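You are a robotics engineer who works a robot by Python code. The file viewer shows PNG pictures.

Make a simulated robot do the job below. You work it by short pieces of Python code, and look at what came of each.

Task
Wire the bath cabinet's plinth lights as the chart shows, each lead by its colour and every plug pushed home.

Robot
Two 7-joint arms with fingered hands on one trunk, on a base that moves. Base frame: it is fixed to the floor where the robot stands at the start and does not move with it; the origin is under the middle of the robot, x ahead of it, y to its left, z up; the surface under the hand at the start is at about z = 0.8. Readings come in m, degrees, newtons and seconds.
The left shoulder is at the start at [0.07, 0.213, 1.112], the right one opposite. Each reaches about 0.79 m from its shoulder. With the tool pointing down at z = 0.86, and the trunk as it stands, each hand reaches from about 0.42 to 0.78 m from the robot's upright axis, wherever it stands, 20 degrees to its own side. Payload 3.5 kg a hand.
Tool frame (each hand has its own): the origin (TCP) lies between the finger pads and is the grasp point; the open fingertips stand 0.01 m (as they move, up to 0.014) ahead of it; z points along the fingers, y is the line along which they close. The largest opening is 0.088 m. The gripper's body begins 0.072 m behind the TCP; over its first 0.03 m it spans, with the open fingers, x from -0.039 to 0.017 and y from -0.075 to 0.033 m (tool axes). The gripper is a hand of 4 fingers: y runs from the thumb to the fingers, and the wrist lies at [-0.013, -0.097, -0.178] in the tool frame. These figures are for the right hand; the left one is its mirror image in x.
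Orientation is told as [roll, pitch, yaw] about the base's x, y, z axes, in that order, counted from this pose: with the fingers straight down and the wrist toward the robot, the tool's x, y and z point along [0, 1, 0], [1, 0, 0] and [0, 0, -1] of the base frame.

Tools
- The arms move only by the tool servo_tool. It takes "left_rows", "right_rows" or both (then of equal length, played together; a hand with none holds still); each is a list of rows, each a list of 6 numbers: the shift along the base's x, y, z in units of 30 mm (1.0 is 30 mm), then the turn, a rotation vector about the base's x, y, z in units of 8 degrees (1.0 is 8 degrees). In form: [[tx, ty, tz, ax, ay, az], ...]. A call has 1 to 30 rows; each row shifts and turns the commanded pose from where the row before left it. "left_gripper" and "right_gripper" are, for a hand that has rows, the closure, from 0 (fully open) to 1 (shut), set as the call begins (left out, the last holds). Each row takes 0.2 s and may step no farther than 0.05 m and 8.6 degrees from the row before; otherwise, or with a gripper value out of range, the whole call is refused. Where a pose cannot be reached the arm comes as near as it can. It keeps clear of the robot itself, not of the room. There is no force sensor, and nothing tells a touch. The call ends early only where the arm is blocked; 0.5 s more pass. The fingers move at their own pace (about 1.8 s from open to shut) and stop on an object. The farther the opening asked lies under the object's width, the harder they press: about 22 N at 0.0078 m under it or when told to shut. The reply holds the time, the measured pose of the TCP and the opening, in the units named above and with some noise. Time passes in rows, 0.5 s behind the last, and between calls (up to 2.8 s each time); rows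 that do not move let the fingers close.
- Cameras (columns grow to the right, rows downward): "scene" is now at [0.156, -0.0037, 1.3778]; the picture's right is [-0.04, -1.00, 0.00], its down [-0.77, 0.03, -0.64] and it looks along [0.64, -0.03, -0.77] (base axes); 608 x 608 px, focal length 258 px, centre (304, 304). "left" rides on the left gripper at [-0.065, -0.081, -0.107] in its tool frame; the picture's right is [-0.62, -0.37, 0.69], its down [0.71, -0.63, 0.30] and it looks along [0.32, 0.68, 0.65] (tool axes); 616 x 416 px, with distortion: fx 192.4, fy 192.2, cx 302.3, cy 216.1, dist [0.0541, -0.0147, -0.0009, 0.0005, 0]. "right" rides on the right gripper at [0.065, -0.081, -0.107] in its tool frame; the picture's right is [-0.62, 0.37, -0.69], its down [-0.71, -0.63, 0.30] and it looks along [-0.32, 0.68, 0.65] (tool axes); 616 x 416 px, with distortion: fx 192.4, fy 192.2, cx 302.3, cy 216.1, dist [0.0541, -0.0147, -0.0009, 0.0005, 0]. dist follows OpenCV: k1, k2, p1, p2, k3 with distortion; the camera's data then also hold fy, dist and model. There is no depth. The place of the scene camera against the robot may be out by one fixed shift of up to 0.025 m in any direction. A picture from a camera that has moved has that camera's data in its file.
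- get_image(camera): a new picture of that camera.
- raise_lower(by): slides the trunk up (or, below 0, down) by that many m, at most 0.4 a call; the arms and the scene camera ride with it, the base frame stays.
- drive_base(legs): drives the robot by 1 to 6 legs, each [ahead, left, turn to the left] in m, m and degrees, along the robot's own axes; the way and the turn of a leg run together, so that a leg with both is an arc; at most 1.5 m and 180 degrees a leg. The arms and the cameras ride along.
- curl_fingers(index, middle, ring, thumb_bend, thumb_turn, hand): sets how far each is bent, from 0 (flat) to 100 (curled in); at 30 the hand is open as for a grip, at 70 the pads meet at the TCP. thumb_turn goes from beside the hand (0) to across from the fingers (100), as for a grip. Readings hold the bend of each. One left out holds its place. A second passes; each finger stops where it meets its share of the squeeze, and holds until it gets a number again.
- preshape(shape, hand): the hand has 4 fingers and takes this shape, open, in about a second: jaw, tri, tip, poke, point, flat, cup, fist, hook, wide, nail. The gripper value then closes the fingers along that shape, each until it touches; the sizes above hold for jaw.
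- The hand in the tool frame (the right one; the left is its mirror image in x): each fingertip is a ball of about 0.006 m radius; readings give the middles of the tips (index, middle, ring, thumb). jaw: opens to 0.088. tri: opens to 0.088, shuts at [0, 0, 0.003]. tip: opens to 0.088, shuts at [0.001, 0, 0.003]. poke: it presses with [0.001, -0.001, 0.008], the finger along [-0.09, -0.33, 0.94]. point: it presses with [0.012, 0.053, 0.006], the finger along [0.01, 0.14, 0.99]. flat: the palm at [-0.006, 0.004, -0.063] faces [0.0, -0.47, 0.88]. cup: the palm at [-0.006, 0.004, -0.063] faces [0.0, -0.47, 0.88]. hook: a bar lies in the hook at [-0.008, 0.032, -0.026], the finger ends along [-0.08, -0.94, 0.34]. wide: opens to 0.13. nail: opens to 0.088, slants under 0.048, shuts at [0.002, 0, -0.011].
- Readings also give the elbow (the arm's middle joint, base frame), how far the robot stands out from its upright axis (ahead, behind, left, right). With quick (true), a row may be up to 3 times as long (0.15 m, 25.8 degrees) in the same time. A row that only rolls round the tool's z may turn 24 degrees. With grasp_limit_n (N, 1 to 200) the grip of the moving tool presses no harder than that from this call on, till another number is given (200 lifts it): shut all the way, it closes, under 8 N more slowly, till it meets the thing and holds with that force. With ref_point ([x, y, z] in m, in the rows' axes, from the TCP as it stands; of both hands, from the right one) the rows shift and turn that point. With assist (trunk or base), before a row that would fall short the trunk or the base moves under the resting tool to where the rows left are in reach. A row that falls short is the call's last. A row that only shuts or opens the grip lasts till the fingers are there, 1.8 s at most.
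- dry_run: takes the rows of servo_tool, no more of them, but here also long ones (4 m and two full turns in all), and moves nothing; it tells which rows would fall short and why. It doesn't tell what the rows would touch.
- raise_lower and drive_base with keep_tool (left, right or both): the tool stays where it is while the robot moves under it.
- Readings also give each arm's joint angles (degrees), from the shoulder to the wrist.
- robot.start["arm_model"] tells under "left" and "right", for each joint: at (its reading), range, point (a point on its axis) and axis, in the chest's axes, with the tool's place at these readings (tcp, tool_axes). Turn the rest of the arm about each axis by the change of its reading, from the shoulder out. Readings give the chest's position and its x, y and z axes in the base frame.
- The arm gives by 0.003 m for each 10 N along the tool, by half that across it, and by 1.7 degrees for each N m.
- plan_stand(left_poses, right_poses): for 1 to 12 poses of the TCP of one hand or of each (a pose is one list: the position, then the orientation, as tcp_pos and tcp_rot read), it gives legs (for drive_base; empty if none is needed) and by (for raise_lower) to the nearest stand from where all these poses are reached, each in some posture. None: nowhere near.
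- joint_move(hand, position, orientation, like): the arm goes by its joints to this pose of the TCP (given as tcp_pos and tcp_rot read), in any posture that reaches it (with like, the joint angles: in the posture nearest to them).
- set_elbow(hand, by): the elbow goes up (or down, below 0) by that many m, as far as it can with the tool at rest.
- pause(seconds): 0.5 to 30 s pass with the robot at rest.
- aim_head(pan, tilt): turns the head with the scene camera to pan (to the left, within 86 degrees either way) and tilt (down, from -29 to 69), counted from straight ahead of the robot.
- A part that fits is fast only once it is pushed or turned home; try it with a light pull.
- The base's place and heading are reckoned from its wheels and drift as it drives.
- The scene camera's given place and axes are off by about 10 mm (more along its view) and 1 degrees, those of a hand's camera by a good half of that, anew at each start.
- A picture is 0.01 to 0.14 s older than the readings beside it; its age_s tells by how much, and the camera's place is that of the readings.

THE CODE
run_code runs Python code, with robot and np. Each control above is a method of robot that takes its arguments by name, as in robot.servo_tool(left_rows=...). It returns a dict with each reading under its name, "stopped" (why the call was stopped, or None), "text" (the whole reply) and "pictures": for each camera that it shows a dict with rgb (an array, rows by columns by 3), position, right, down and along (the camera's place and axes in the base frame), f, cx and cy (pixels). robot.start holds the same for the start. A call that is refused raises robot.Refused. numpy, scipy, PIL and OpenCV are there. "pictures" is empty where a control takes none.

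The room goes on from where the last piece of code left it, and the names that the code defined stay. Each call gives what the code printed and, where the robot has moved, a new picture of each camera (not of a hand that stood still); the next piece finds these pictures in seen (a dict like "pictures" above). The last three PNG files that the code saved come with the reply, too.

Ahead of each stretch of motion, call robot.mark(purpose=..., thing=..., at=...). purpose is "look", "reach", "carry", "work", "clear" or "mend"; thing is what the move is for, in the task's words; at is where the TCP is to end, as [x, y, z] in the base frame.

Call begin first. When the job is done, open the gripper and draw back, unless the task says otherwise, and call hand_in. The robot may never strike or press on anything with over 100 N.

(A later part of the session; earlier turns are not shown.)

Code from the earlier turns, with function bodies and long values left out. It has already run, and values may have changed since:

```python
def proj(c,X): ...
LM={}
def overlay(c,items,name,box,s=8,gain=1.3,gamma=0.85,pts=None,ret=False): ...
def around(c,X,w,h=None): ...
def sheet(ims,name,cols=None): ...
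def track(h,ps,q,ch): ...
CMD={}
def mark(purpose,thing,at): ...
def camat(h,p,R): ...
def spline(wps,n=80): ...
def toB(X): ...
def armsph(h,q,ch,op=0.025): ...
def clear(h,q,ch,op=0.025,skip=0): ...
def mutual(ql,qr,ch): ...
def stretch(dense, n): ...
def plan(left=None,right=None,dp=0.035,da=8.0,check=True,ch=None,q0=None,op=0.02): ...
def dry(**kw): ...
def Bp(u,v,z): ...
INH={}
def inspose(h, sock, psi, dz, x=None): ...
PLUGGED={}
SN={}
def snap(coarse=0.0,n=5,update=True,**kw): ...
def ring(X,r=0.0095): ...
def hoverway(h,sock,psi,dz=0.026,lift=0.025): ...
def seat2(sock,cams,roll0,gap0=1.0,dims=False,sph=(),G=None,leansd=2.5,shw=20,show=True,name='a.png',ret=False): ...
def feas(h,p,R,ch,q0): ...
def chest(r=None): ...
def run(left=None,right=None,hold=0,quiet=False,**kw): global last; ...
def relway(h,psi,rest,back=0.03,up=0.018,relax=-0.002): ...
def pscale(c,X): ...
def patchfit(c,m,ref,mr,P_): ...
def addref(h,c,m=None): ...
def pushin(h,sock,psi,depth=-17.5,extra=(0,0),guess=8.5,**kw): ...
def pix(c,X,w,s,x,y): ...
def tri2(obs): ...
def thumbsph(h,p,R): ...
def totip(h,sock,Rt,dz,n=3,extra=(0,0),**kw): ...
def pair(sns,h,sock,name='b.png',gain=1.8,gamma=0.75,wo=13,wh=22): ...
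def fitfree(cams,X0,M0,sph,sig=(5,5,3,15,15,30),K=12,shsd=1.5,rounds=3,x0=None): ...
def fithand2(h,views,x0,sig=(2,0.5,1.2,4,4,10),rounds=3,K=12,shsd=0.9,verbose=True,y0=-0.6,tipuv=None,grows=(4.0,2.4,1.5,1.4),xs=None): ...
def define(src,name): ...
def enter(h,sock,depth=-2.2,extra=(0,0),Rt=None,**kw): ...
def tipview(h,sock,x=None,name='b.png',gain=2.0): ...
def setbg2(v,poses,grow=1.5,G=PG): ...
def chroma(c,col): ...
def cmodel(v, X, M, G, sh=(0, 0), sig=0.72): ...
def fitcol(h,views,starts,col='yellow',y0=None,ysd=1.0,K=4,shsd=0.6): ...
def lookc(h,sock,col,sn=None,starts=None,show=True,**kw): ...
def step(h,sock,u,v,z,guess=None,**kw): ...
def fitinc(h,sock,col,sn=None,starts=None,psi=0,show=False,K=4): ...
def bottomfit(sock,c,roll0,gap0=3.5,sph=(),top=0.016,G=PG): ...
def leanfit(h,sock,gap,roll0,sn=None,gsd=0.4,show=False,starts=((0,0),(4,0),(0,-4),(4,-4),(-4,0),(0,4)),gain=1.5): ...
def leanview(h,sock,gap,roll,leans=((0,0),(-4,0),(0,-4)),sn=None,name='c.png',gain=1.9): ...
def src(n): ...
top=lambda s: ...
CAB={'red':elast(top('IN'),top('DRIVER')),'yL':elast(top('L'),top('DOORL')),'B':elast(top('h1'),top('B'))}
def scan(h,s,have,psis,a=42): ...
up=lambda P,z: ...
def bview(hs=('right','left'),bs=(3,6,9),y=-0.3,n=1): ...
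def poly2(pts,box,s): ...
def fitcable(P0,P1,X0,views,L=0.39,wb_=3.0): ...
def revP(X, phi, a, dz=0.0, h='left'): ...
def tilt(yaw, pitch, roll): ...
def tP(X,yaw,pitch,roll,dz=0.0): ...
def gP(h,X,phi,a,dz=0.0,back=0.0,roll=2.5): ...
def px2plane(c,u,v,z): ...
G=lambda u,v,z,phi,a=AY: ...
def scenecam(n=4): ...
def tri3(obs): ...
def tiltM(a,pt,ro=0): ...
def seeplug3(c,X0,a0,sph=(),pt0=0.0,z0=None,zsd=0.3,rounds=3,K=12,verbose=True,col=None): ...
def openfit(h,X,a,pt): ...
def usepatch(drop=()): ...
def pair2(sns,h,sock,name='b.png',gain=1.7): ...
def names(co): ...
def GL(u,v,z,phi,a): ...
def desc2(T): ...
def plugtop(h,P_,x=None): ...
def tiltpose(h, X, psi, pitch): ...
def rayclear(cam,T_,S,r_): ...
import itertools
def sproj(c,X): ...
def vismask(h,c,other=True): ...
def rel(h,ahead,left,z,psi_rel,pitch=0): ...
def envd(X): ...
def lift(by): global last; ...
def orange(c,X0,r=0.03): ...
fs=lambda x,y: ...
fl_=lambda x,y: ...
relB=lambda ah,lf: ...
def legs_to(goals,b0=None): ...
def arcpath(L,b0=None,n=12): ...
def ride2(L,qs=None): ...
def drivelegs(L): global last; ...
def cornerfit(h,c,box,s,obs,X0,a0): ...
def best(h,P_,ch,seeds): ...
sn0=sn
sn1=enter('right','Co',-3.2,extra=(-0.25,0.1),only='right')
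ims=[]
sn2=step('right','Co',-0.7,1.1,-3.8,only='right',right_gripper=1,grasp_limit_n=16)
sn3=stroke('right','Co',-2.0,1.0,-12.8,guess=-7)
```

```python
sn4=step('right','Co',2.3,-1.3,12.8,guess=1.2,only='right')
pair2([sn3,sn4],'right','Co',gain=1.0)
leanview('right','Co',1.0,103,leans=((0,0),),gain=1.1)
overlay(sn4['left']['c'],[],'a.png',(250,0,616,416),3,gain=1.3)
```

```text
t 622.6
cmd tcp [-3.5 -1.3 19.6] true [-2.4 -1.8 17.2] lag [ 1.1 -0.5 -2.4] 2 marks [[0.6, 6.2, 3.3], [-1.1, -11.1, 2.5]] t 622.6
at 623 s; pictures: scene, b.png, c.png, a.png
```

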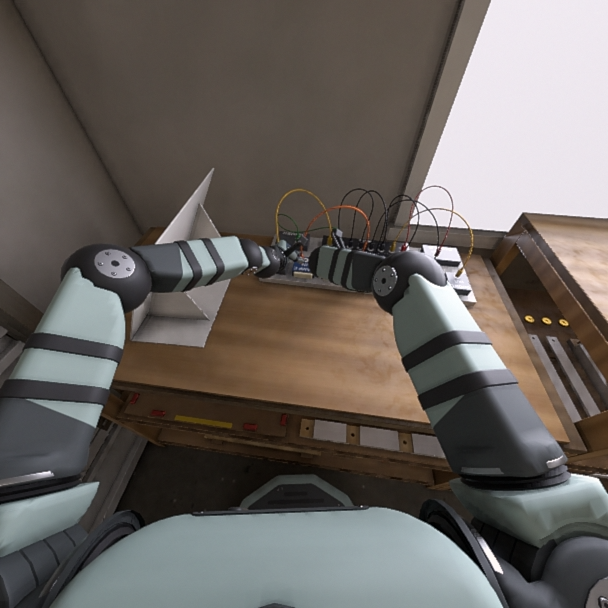

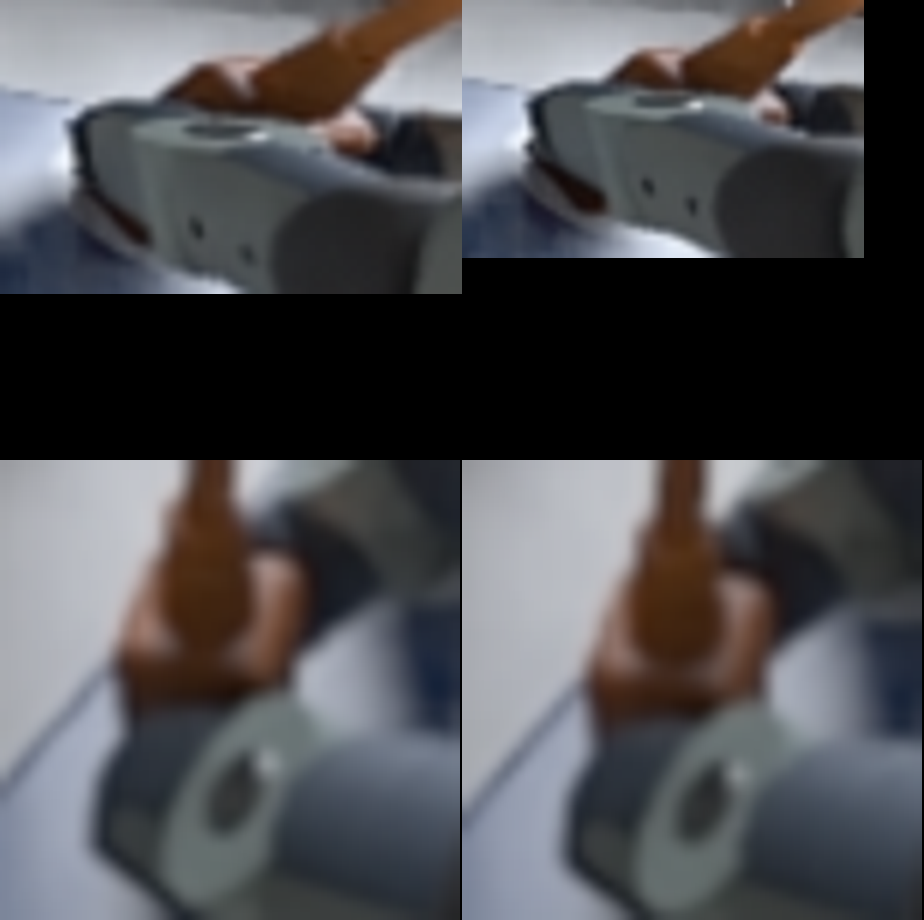

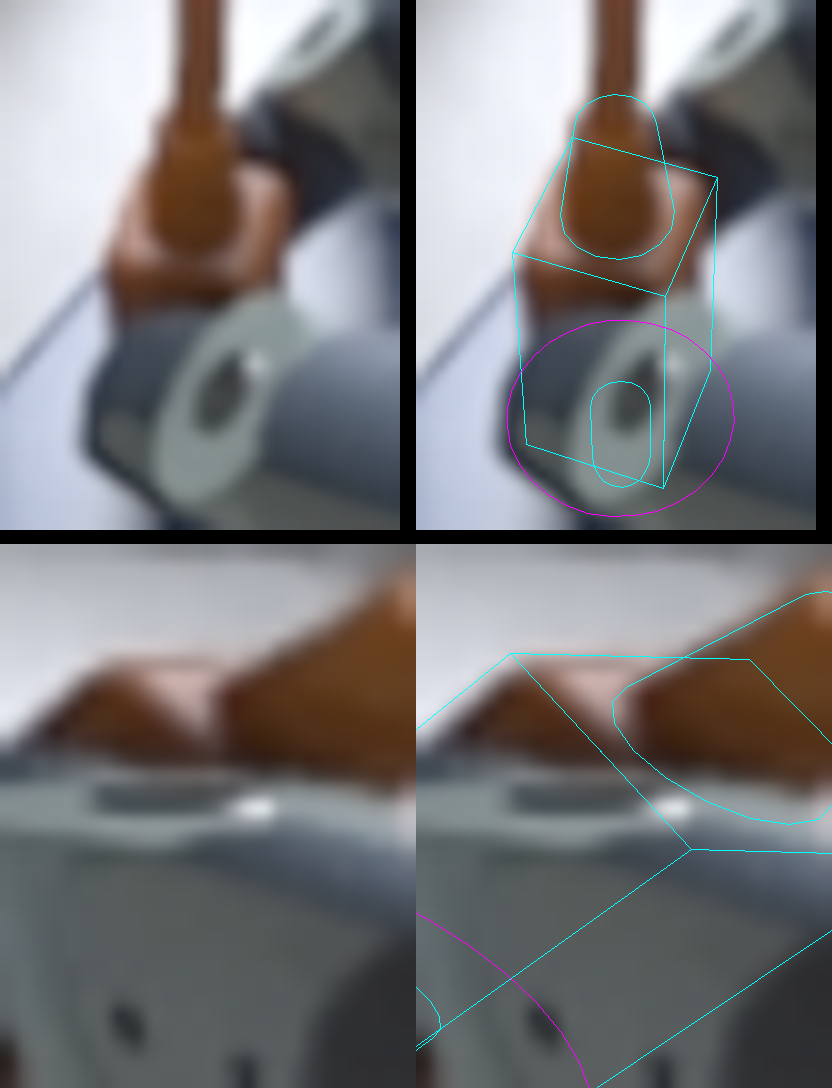

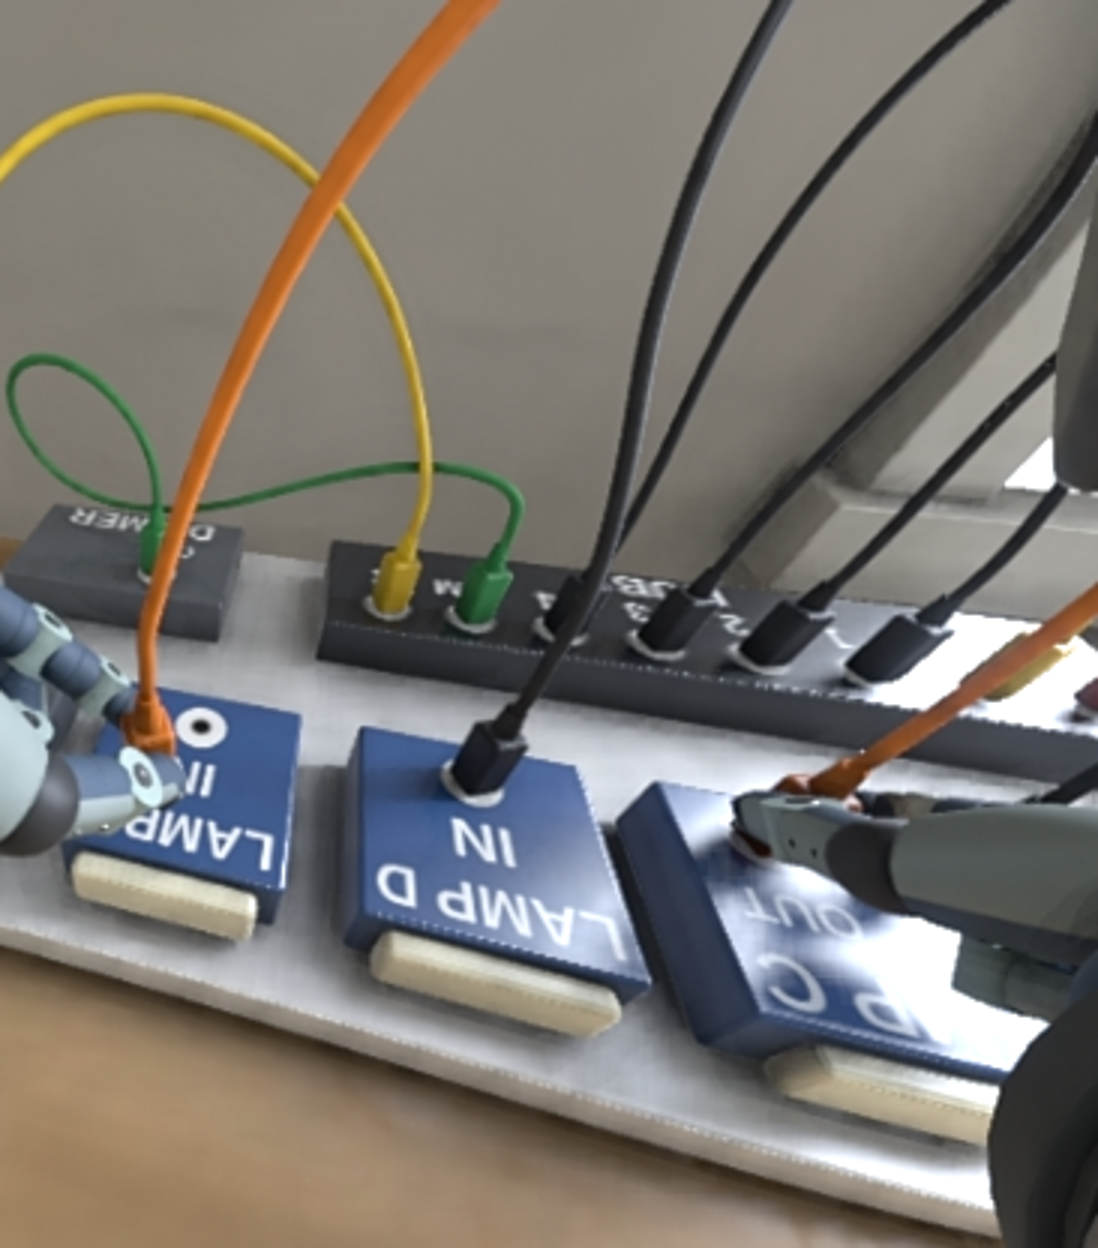

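```python
PLUGGED['Co']='orange'
sc=scenecam(6)
Eo=elast(LM['Co']+[0,0,0.034],plugtop('left',CMD['left']),L=0.40)
camp=camat('right',*CMD['right'])['position'];print('right cam',toB(camp).round(3),'apex',toB(Eo[Eo[:,2].argmax()]).round(3))
overlay(sc,[proj(sc,Eo)],'a.png',(270,180,400,290),9,gain=1.3,pts=[proj(sc,camp)])
# observer search
chg=chest();PLh=inspose('left','E',-44,0.0045);ok,qlh,m_=feas('left',*PLh,chg,np.array(last['left_joint angles']));print(ok,qlh.round(0),m_,cabclear('left',*PLh,allk=True)[:2])
S1,r1=handsph2('left',*PLh,0.008);S2,r2=armsph('left',qlh,chg,0.008);S=np.vstack([S1,S2[-16:]]);rr=np.r_[r1,r2[-16:]]
Sp=np.array([LM[k]+[0,0,z] for k in('D',) for z in(0.005,0.015,0.025,0.035)]);S=np.vstack([S,Sp]);rr=np.r_[rr,np.full(len(Sp),0.007)]
CAB['o']=elast(LM['Co']+[0,0,0.034],LM['E']+[0,0,0.034],L=0.40)
res=[];qr0=np.array(last['right_joint angles'])
for u,v,z,ps,pt in itertools.product((0.87,0.90,0.92),(0.05,0.08,0.11,0.14),(0.885,),(20,35,50,65,80),(0,15,30)):
    PR_=tiltpose('right',Bp(u,v,z),ps,pt);cam=camat('right',*PR_);px=proj(cam,LM['E'])
    if not(30<px[0]<285 and 30<px[1]<385): continue
    vis=rayclear(cam,LM['E']+[0,0,0.004],S,rr).min()
    if vis<0.003: continue
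    cc=cabclear('right',*PR_,op=0.02)[0]
    if cc<0.025: continue
    ok,q2,m2=feas('right',*PR_,chg,qr0)
    if not ok: continue
    res.append((round(float(np.linalg.norm(cam['position']-LM['E'])),3),round(float(vis),3),(u,v,z,ps,pt),round(m2),mutual(qlh,q2,chg),clear('right',q2,chg)[:2],cc,px.round(0).tolist(),toB(cam['position']).round(2).tolist()))
res.sort(key=lambda r:r[0])
for r_ in [r_ for r_ in res if r_[4]>0.025 and r_[5][0]>0.02 and r_[3]>8][:16]: print(r_)
```

```text
right cam [0.931 0.141 0.991] apex [0.959 0.156 1.058]
True [96. -7. 52. 43. 29. 14. 24.] 14.106502230520938 [(0.025, 'yR', 8), (0.07, 'D', 1)]
(0.217, 0.006, (0.92, 0.11, 0.885, 35, 0), 22, 0.029, (0.024, 'mods'), 0.046, [110.0, 300.0], [0.84, 0.16, 1.01])
(0.22, 0.007, (0.92, 0.14, 0.885, 50, 0), 24, 0.034, (0.024, 'mods'), 0.039, [179.0, 251.0], [0.83, 0.16, 1.01])
(0.221, 0.009, (0.92, 0.14, 0.885, 35, 15), 18, 0.028, (0.024, 'mods'), 0.044, [181.0, 299.0], [0.82, 0.17, 0.99])
(0.229, 0.009, (0.9, 0.11, 0.885, 20, 15), 12, 0.028, (0.03, 'mods'), 0.068, [116.0, 353.0], [0.81, 0.16, 0.99])
(0.23, 0.007, (0.9, 0.11, 0.885, 35, 0), 23, 0.041, (0.028, 'mods'), 0.064, [111.0, 280.0], [0.82, 0.16, 1.01])
(0.23, 0.007, (0.92, 0.08, 0.885, 35, 0), 27, 0.05, (0.024, 'mods'), 0.039, [54.0, 325.0], [0.84, 0.13, 1.01])
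(0.23, 0.011, (0.92, 0.14, 0.885, 35, 30), 17, 0.049, (0.023, 'mods'), 0.044, [204.0, 316.0], [0.8, 0.15, 0.97])
(0.231, 0.007, (0.92, 0.11, 0.885, 50, 0), 39, 0.052, (0.024, 'mods'), 0.043, [141.0, 260.0], [0.83, 0.13, 1.01])
(0.231, 0.007, (0.92, 0.14, 0.885, 65, 0), 33, 0.051, (0.024, 'mods'), 0.035, [203.0, 230.0], [0.83, 0.14, 1.01])
(0.232, 0.009, (0.92, 0.11, 0.885, 35, 15), 21, 0.058, (0.024, 'mods'), 0.046, [143.0, 322.0], [0.82, 0.14, 0.99])
(0.233, 0.009, (0.92, 0.14, 0.885, 50, 15), 20, 0.058, (0.024, 'mods'), 0.039, [199.0, 271.0], [0.82, 0.14, 0.99])
(0.234, 0.008, (0.9, 0.14, 0.885, 50, 0), 25, 0.034, (0.026, 'mods'), 0.058, [182.0, 236.0], [0.81, 0.16, 1.01])
(0.236, 0.01, (0.9, 0.14, 0.885, 35, 15), 20, 0.031, (0.028, 'mods'), 0.063, [179.0, 284.0], [0.8, 0.17, 0.99])
(0.239, 0.008, (0.92, 0.14, 0.885, 80, 0), 41, 0.066, (0.023, 'mods'), 0.032, [227.0, 215.0], [0.83, 0.12, 1.01])
(0.242, 0.008, (0.9, 0.08, 0.885, 35, 0), 29, 0.064, (0.028, 'mods'), 0.059, [60.0, 301.0], [0.82, 0.13, 1.01])
(0.243, 0.012, (0.92, 0.11, 0.885, 35, 30), 20, 0.078, (0.023, 'mods'), 0.046, [174.0, 341.0], [0.8, 0.12, 0.97])
at 623 s; pictures: a.png
```

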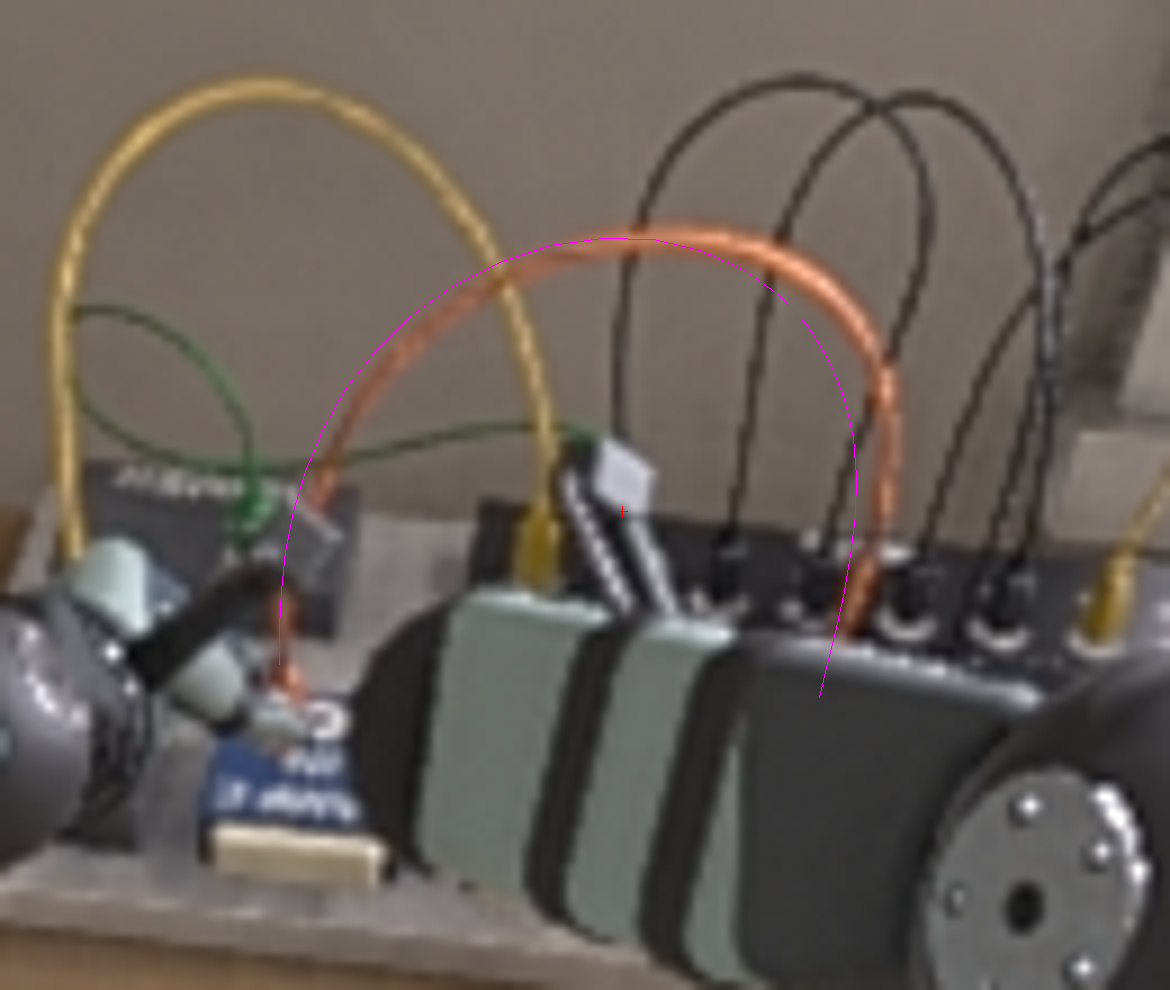

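```python
x,xe=lookm('left',None,gain=1.2)
INH['left']=x.copy()
OB=tiltpose('right',Bp(0.912,0.11,0.889),44,0)
rest=[inspose('right',Bp(0.93,0.085,0.858),26,0.016),OB]
head,w=relway('right',2,rest,0.026,0.016,-0.002)
WL=hoverway('left','E',-44,0.013,0.008)
PSr=plan(right=tuple(spline(w,100)),op=0.019,dp=0.02)['right'];Qr=plan.Q['right']
n=len(PSr)-1
PSl=stretch(spline([CMD['left']]+WL,60),4);PSl=[CMD['left']]*(n-3)+PSl;PSr=PSr+[PSr[-1]]*(len(PSl)-len(PSr))
Ql,El=track('left',PSl,np.array(last['left_joint angles']),chest());Qr,Er=track('right',PSr,np.array(last['right_joint angles']),chest())
print([mutual(a,b,chest()) for a,b in zip(Ql,Qr)],El.max(0),Er.max(0))
print([cabclear('right',*P_,op=0.019,cab={k:CAB[k] for k in('Ci','D')}) for P_ in PSr])
PS={'right':head+PSr[1:],'left':[CMD['left']]*2+PSl};print(len(PS['left']),len(PS['right']));dry(**PS)
```

```text
edge fit [ 1.8 -0.6  1.1 43.3 -3.6 -1.9] [16.2 -2.1 19.8] y0 -0.8
  cost 980 edge 109 [ 2.6 -0.6  0.5 43.4 -0.2  4.3] tip [17.2 -0.7 19.9]
  cost 1015 edge 103 [ 2.6 -0.6  0.7 44.2  0.2  4.1] tip [16.8 -0.5 20.3]
  cost 1049 edge 102 [ 2.5 -0.7  0.8 44.1 -0.3  4.2] tip [16.7 -0.8 20.3]
  cost 1071 edge 103 [ 2.4 -0.7  0.9 44.5  0.3  4.1] tip [16.4 -0.6 20.4]
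right rows 7 ikerr [0.    0.002] clear (0.015, 'mods', 7, 1) end (0.041, 'mods', 7) q [122, 6, 24, 97, 35, 32, 69] min [102, -8, 24, 52, 35, 8, 69] max [122, 6, 30, 97, 64, 32, 89]
right cables (0.008, 'o', 0, 1)
mutual (0.013, 0)
[0.015, 0.025, 0.044, 0.037, 0.035, 0.032, 0.036, 0.046, 0.05] [0.     0.0014] [0.     0.0016]
[(-0.001, 'Ci', 2), (0.009, 'Ci', 0), (0.029, 'Ci', 0), (0.04, 'Ci', 0), (0.05, 'Ci', 0), (0.058, 'Ci', 2), (0.066, 'Ci', 2), (0.063, 'D', 0), (0.063, 'D', 0)]
11 11
every row is in reach
at 623 s; pictures: scene, a.png
```

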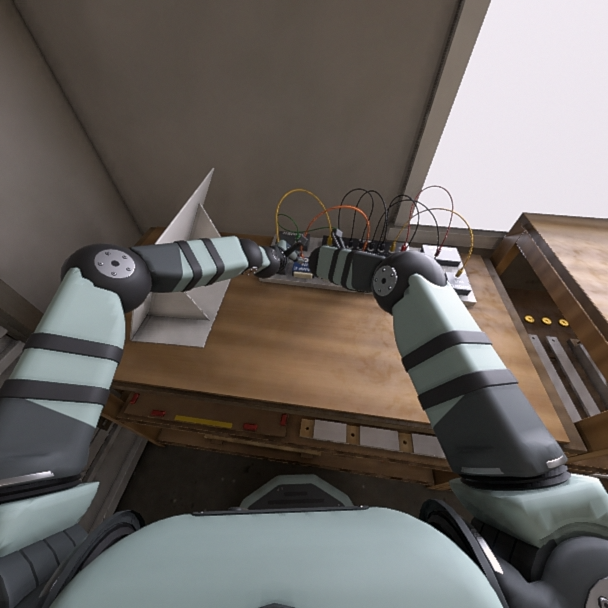

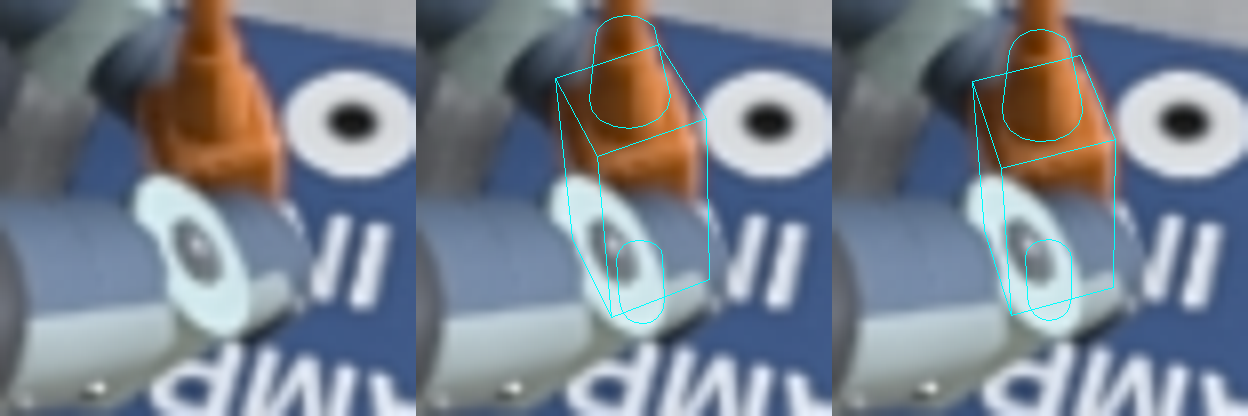

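```python
mark('clear','orange plug in LAMP C OUT',OB[0])
r=run(right=head+PSr[1:n+1],right_gripper=0.8,only='right')
sn=snap(0.004,n=10)
seat2('Co',[sn['right']['c'],sn['left']['c']],103,name='c.png')
for h in sn: addref(h,sn[h]['c'],sn[h]['m'])
```

```text
left cmd B [0.9363 0.2443 0.902 ] read-cmd [0.6 0.1 0.2] rot [-0.  -0.  -0.1] tips [[-1.5, 9.1, 4.0], [1.0, -10.8, 3.2]] q [105, 6, 50, 68, 21, 17, 21]
right cmd B [0.9108 0.1066 0.8941] read-cmd [-0.4 -1.   1.6] rot [-0.3 -0.2 -0.3] tips [[0.5, 15.4, 3.2], [0.6, -15.9, 2.9]] q [123, 7, 25, 98, 36, 33, 70]
t 624.7
left loc d [ 0.1 -0.4  0.2] [ 0.01 -0.02 -0.  ] sd [0.3  0.3  0.49] E dt dn-1 dn+1 en-1 dimmern-1 dimmern+1 dimmerm rms 0.02
right loc d [ 0.3 -0.7  1.3] [ 0.01 -0.01 -0.19] sd [0.46 0.29 0.63] E et dt dn-1 dn+1 en-1 en+1 dimmern-1 rms 0.09
Co gap 1.72 lean u 0.8 v 0.1 roll 110 sd [0.06 0.1  0.11] shift [ 0.03  0.1   0.88 -0.32  0.87  0.62] {} cost 6374
at 625 s; pictures: scene, right
```

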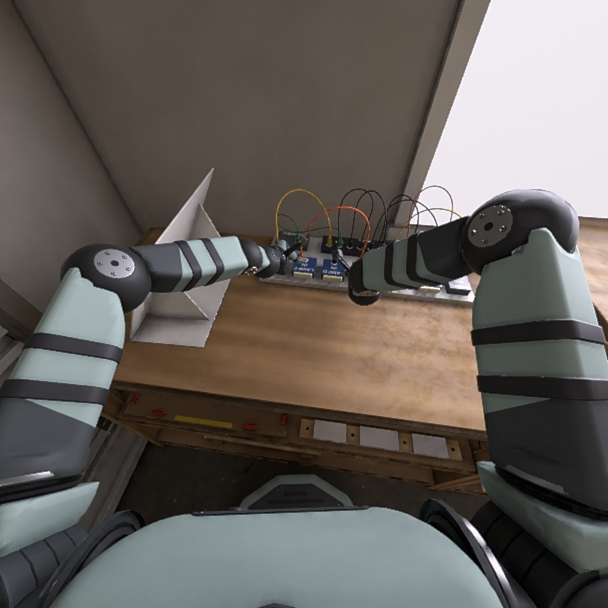

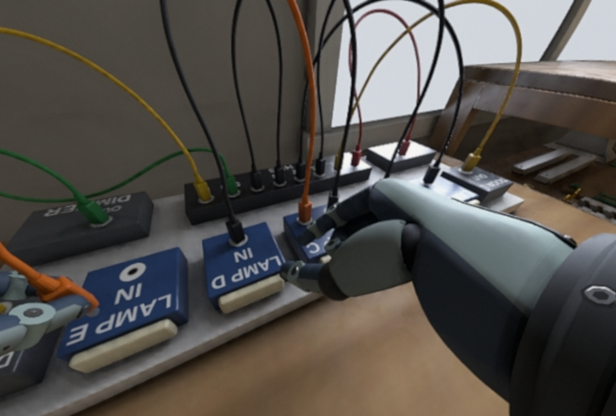

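```python
c=sn['left']['c']
sheet([overlay(c,[],'',around(c,LM['Co']+[0,0,0.012],34,26),10,gain=1.0,gamma=1.2,ret=True),overlay(c,[],'',around(c,LM['D']+[0,0,0.012],34,26),10,gain=1.3,ret=True)],'c.png')
x,xe=lookm('left',None,gain=1.2)
```

```text
edge fit [ 2.5 -0.3  1.3 44.4 -3.5  5. ] [16.2 -1.7 20.7] y0 -0.8
  cost 3702 edge 203 [ 3.3 -0.4  1.  44.6 -1.7  6.6] tip [17.  -1.2 21.1]
  cost 4105 edge 210 [ 3.5 -0.2  1.3 44.5 -2.1  7.4] tip [16.8 -1.2 21.4]
  cost 4211 edge 204 [ 3.3 -0.1  1.4 45.1 -1.6  6.6] tip [16.5 -0.8 21.6]
  cost 4470 edge 203 [ 3.4 -0.1  1.6 44.9 -2.5  7.1] tip [16.5 -1.2 21.7]
at 625 s; pictures: c.png, a.png
```

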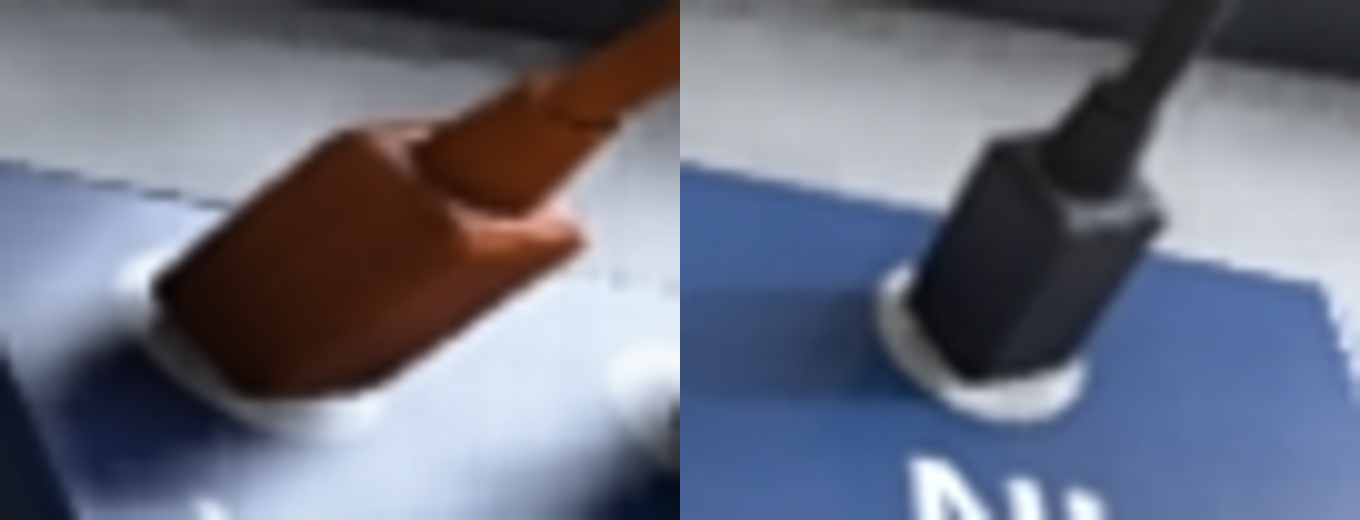

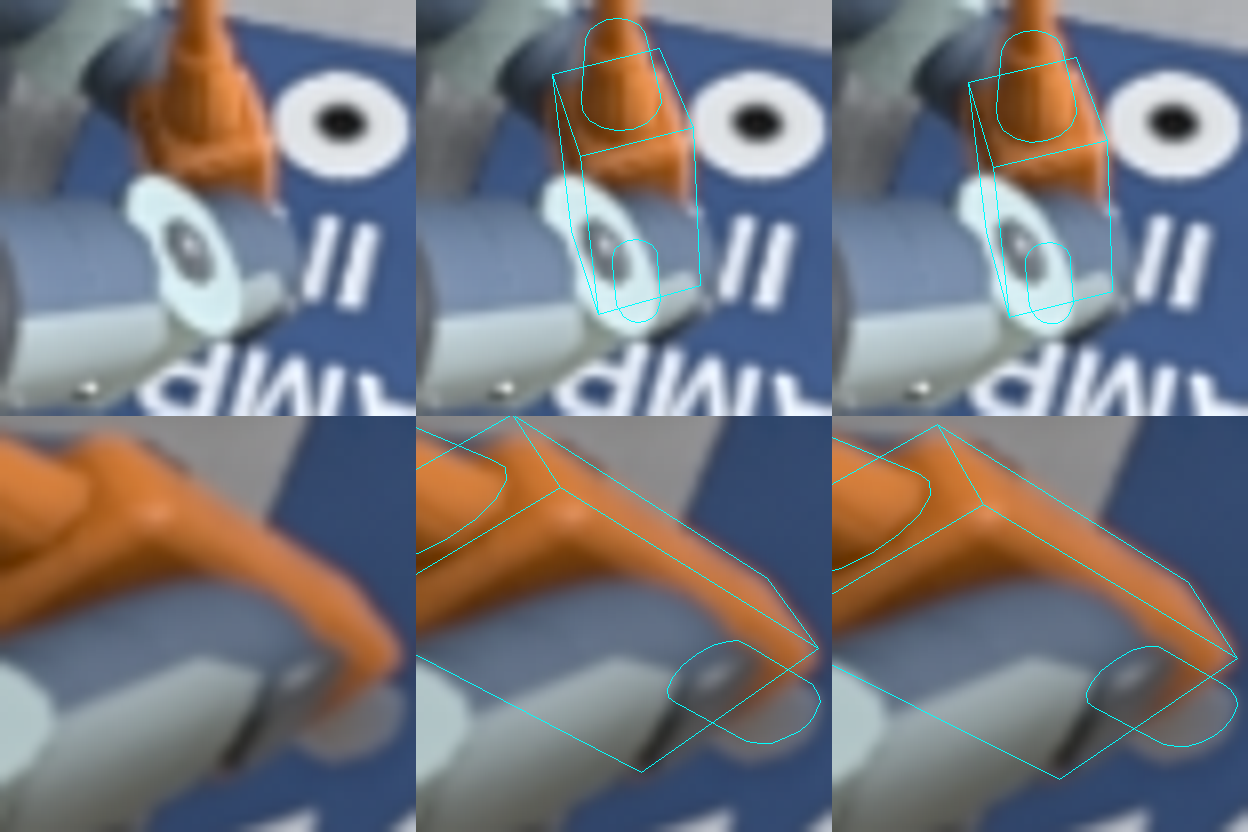

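```python
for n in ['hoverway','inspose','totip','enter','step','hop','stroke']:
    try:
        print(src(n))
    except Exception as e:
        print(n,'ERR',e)
INH['left']=np.array([3.2,-0.4,0.9,44.3,-1.2,6.0])
W=hoverway('left','E',-44,0.013,0.008)
for w in W: print(toB(w[0]).round(4))
PS=plan(left=W,op=0.008,dp=0.02);dry(**PS)
```

```text
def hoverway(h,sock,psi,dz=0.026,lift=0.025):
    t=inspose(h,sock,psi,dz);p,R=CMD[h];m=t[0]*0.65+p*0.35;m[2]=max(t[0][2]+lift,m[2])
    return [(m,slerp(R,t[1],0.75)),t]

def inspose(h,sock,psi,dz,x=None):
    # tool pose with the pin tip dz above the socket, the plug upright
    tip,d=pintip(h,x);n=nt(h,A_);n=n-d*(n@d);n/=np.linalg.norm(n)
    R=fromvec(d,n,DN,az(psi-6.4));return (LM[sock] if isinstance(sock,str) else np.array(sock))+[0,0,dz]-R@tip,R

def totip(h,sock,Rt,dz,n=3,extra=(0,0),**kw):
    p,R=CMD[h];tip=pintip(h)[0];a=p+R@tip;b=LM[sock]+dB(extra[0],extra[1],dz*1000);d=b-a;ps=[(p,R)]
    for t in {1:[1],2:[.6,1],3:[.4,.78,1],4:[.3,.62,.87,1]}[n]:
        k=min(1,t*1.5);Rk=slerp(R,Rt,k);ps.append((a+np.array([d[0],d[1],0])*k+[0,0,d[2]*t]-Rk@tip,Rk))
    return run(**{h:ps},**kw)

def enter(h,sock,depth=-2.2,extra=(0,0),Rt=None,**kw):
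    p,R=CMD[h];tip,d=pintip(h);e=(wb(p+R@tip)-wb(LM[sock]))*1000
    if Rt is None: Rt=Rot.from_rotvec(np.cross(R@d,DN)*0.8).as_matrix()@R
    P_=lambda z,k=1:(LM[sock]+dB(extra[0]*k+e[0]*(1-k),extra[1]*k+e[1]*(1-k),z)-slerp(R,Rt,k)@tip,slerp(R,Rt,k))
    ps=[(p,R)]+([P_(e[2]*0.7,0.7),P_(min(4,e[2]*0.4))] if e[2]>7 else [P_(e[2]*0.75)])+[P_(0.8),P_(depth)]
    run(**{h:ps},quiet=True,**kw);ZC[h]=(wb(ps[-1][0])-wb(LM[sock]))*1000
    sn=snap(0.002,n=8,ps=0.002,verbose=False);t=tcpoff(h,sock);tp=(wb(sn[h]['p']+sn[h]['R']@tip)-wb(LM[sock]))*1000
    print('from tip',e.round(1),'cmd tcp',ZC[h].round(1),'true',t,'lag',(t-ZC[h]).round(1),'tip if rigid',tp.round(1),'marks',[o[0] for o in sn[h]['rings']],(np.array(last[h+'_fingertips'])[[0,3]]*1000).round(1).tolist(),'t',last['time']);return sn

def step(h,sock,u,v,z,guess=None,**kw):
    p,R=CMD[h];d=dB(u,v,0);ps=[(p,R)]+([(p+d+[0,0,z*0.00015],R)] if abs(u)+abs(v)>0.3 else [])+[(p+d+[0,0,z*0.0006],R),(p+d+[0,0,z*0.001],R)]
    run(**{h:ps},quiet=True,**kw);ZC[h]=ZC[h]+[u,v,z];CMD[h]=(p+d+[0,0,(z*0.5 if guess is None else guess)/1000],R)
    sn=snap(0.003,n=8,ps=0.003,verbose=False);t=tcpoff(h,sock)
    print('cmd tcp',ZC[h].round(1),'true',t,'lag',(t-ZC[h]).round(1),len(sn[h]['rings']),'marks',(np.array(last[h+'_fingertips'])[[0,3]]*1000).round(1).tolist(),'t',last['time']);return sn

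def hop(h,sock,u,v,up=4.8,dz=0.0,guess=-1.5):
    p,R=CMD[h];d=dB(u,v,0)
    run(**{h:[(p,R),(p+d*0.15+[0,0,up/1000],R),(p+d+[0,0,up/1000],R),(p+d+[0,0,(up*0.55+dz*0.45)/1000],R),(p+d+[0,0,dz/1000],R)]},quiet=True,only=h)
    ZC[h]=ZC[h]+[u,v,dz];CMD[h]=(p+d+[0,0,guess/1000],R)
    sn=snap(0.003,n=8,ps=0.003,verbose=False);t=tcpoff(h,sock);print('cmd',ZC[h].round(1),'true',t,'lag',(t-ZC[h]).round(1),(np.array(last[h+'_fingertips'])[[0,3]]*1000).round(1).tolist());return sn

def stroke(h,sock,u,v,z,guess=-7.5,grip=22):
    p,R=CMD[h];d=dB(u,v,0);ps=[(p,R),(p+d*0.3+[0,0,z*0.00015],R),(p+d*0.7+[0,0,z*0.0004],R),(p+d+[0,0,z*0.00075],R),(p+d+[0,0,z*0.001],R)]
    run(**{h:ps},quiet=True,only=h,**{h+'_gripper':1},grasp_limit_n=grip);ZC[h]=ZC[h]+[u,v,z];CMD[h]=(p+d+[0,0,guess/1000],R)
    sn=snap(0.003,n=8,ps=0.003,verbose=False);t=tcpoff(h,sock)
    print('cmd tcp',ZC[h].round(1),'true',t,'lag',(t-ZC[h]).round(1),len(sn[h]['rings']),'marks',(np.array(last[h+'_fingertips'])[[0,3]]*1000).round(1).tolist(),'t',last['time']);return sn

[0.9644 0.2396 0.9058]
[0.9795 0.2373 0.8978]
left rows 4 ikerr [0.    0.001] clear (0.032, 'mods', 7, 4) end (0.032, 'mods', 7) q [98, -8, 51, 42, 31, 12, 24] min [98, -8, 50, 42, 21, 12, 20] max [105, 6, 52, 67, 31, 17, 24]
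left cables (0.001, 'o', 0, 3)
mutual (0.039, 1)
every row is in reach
at 625 s; pictures: scene
```

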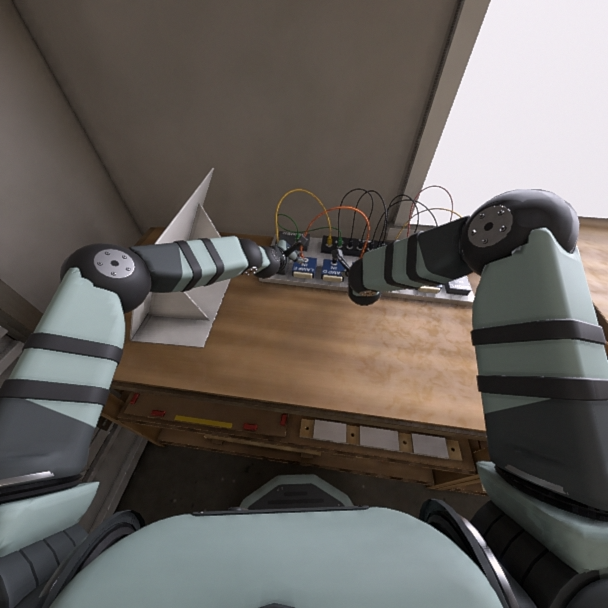

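```python
mark('carry','orange plug to LAMP E IN',W[-1][0])
run(**PS,only='left')
sn=snap(0.004,n=10)
x,xe=lookm('left','E',gain=1.3)
tipview('left','E',x)
```

```text
left cmd B [0.9795 0.2373 0.8978] read-cmd [ 0.8  0.7 -1.6] rot [ 0.   0.2 -0.1] tips [[-1.5, 9.1, 4.0], [1.0, -10.8, 3.2]] q [98, -7, 51, 44, 31, 13, 24]
right cmd B [0.9111 0.106  0.8954] read-cmd [-0.8 -0.7  0.2] rot [-0.3 -0.2 -0.2] tips [[0.5, 15.4, 3.2], [0.6, -15.9, 2.9]] q [123, 7, 25, 98, 36, 32, 70]
t 626.6
left loc d [ 0.7 -0.2 -1. ] [-0.   -0.03  0.03] sd [0.27 0.26 0.48] E et dt dn-1 dn+1 en-1 en+1 doorrn-1 rms 0.1
right loc d [-0.  -0.4 -0.1] [-0.    0.04 -0.06] sd [0.42 0.28 0.57] E et dt dn-1 dn+1 en-1 en+1 dimmern-1 rms 0.05
edge fit [ 2.9 -0.8  0.6 40.6 -5.8  2.5] [18.1 -3.2 19.3] y0 -0.8
  cost 1694 edge 179 [ 3.6 -0.4  0.8 43.3 -1.5  9.3] tip [17.7 -1.1 20.7]
  cost 1716 edge 179 [ 3.4 -0.5  0.8 43.6 -1.2  9.5] tip [17.5 -1.  20.8]
  cost 1718 edge 176 [ 3.6 -0.3  0.8 43.8 -0.8  9.2] tip [17.6 -0.6 21. ]
  cost 1722 edge 180 [ 3.7 -0.4  0.8 43.3 -1.2  9.6] tip [17.8 -0.9 20.9]
edge tip-socket (u,v,z) mm [-2.2  -0.61 12.32] lean deg [-5.8 -0.7]
fit tip-socket (u,v,z) mm [ 0.25  0.06 11.58] lean deg [-0.9  0.5]
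at 627 s; pictures: scene, left, a.png, b.png
```

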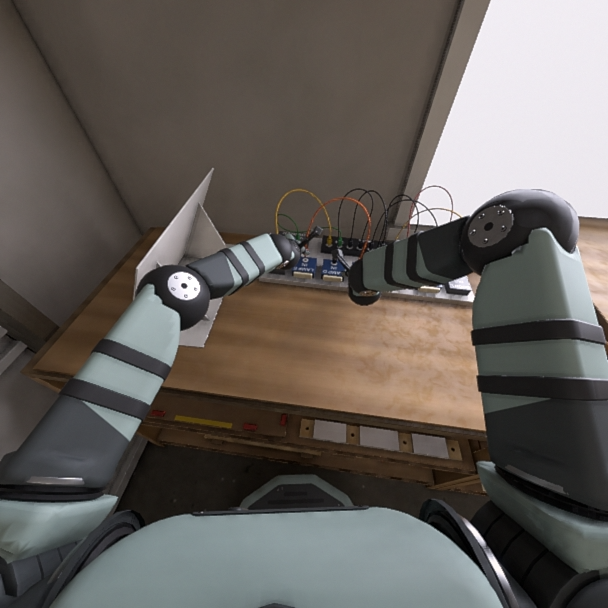

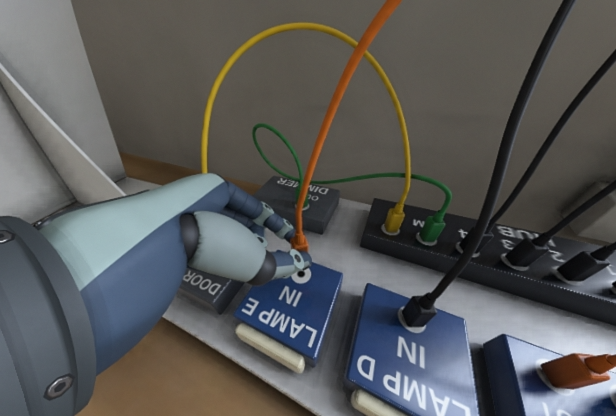

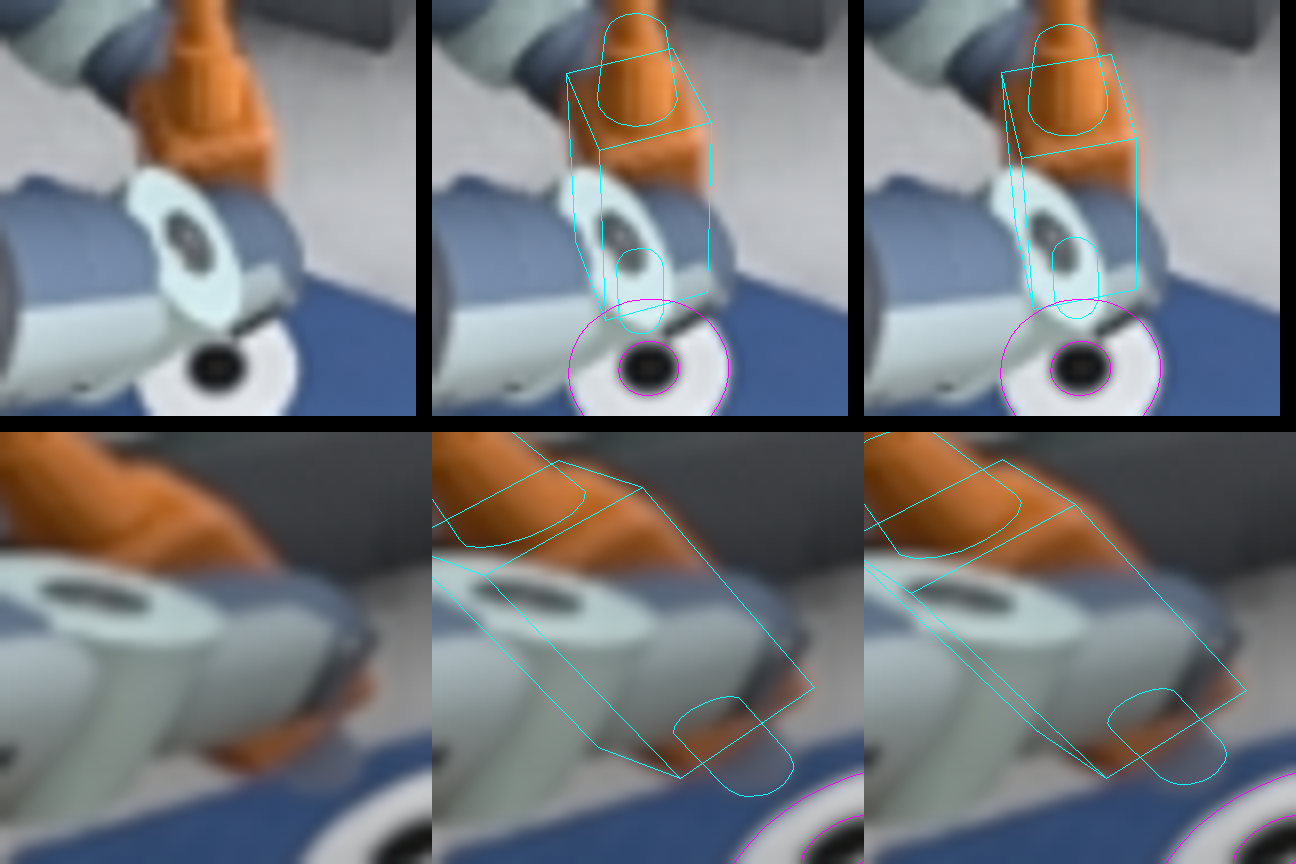

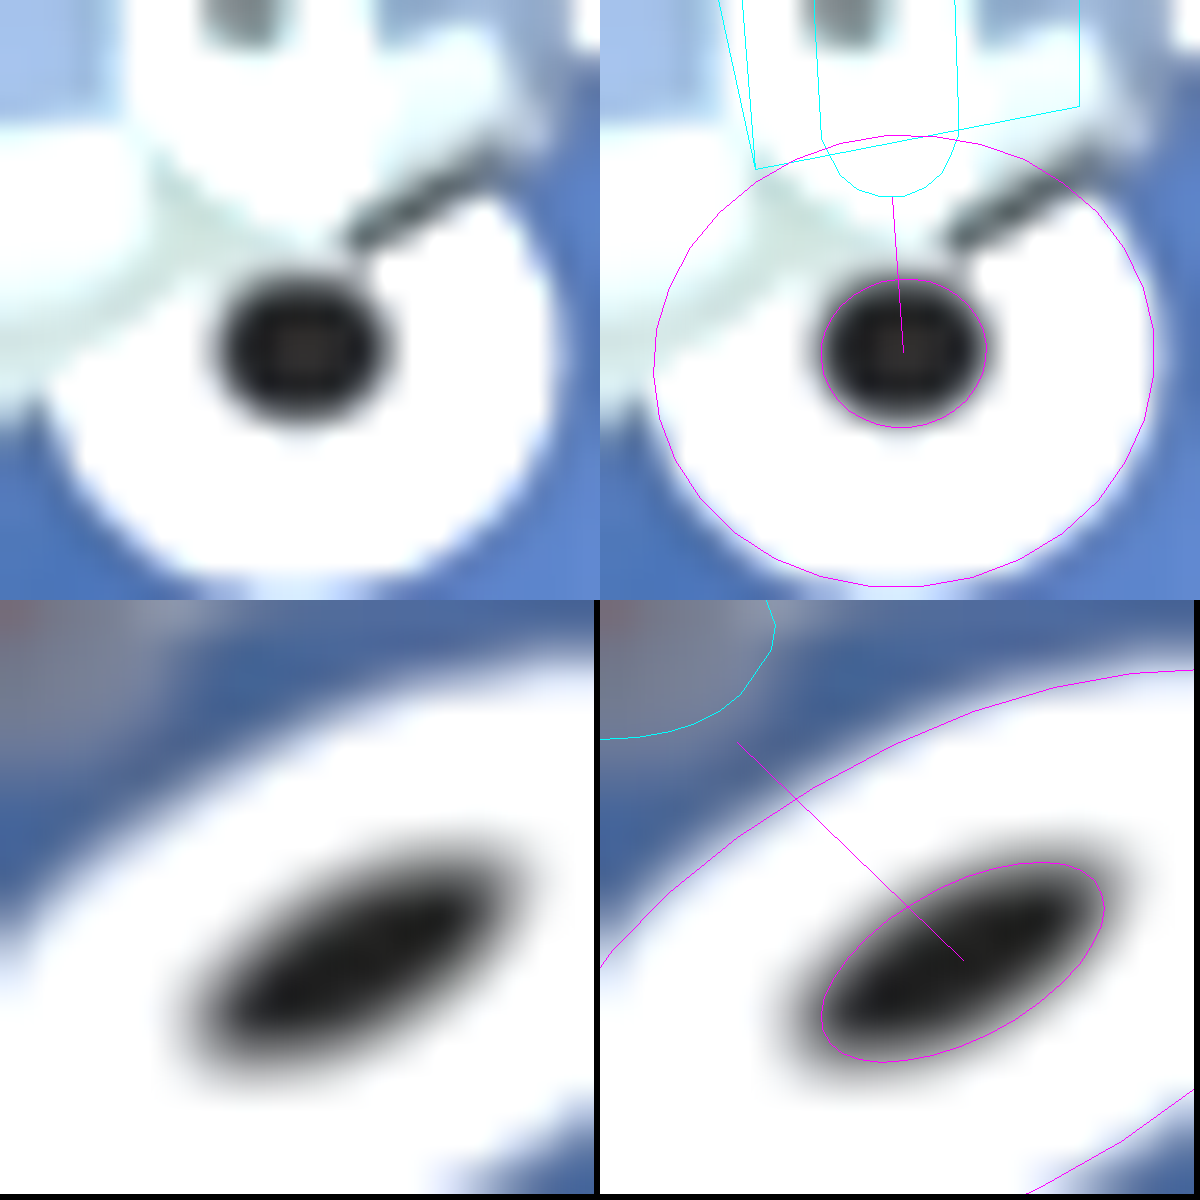

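```python
INH['left']=np.array([3.45,-0.45,0.8,43.5,-1.3,8.5])
for h in SN: addref(h,SN[h]['c'])
Pt=inspose('left','E',-44,-0.009)
mark('work','orange plug into LAMP E IN',Pt[0])
totip('left','E',inspose('left','E',-44,0)[1],0.0045,extra=(-0.2,-0.2),only='left')
sn=snap(0.003,n=10)
x,xe=lookm('left','E',gain=1.3)
tipview('left','E',x,gain=1.3)
```

```text
left cmd B [0.9794 0.237  0.8895] read-cmd [0.3 0.7 1. ] rot [ 0.   0.3 -0.1] tips [[-1.5, 9.1, 4.0], [1.0, -10.8, 3.2]] q [98, -7, 51, 45, 30, 14, 24]
right cmd B [0.9111 0.1055 0.8953] read-cmd [-0.7 -0.3  0.2] rot [-0.3 -0.2 -0.1] tips [[0.5, 15.4, 3.2], [0.6, -15.9, 2.9]] q [123, 7, 25, 98, 36, 32, 70]
t 627.6
left loc d [-0.5  0.2  1.3] [-0.01  0.02  0.  ] sd [0.24 0.25 0.49] et dt dn-1 dn+1 en-1 en+1 dimmern-1 rms 0.08
right loc d [-0.1  0.1 -0. ] [-0.02  0.   -0.01] sd [0.4  0.26 0.56] E et dt dn-1 dn+1 en-1 en+1 dimmern-1 dimmern+1 rms 0.02
edge fit [ 0.5 -1.4 -0.1 40.4 -1.5 -0.7] [16.8 -2.  17.2] y0 -0.8
  cost 1694 edge 171 [ 3.5 -0.3  0.7 43.3 -0.7  9.3] tip [17.7 -0.6 20.6]
  cost 1714 edge 175 [ 3.5 -0.4  0.7 43.1 -1.1  9.6] tip [17.8 -0.8 20.6]
  cost 1730 edge 176 [ 3.5 -0.4  0.7 43.2 -0.7  9.8] tip [17.7 -0.7 20.7]
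  cost 1749 edge 174 [ 3.4 -0.3  0.7 43.1 -0.8  9.4] tip [17.8 -0.6 20.5]
edge tip-socket (u,v,z) mm [-2.84  0.7   8.75] lean deg [-2.4  2. ]
fit tip-socket (u,v,z) mm [-0.52  0.43  5.82] lean deg [0.3 0.5]
at 628 s; pictures: scene, left, a.png, b.png
```

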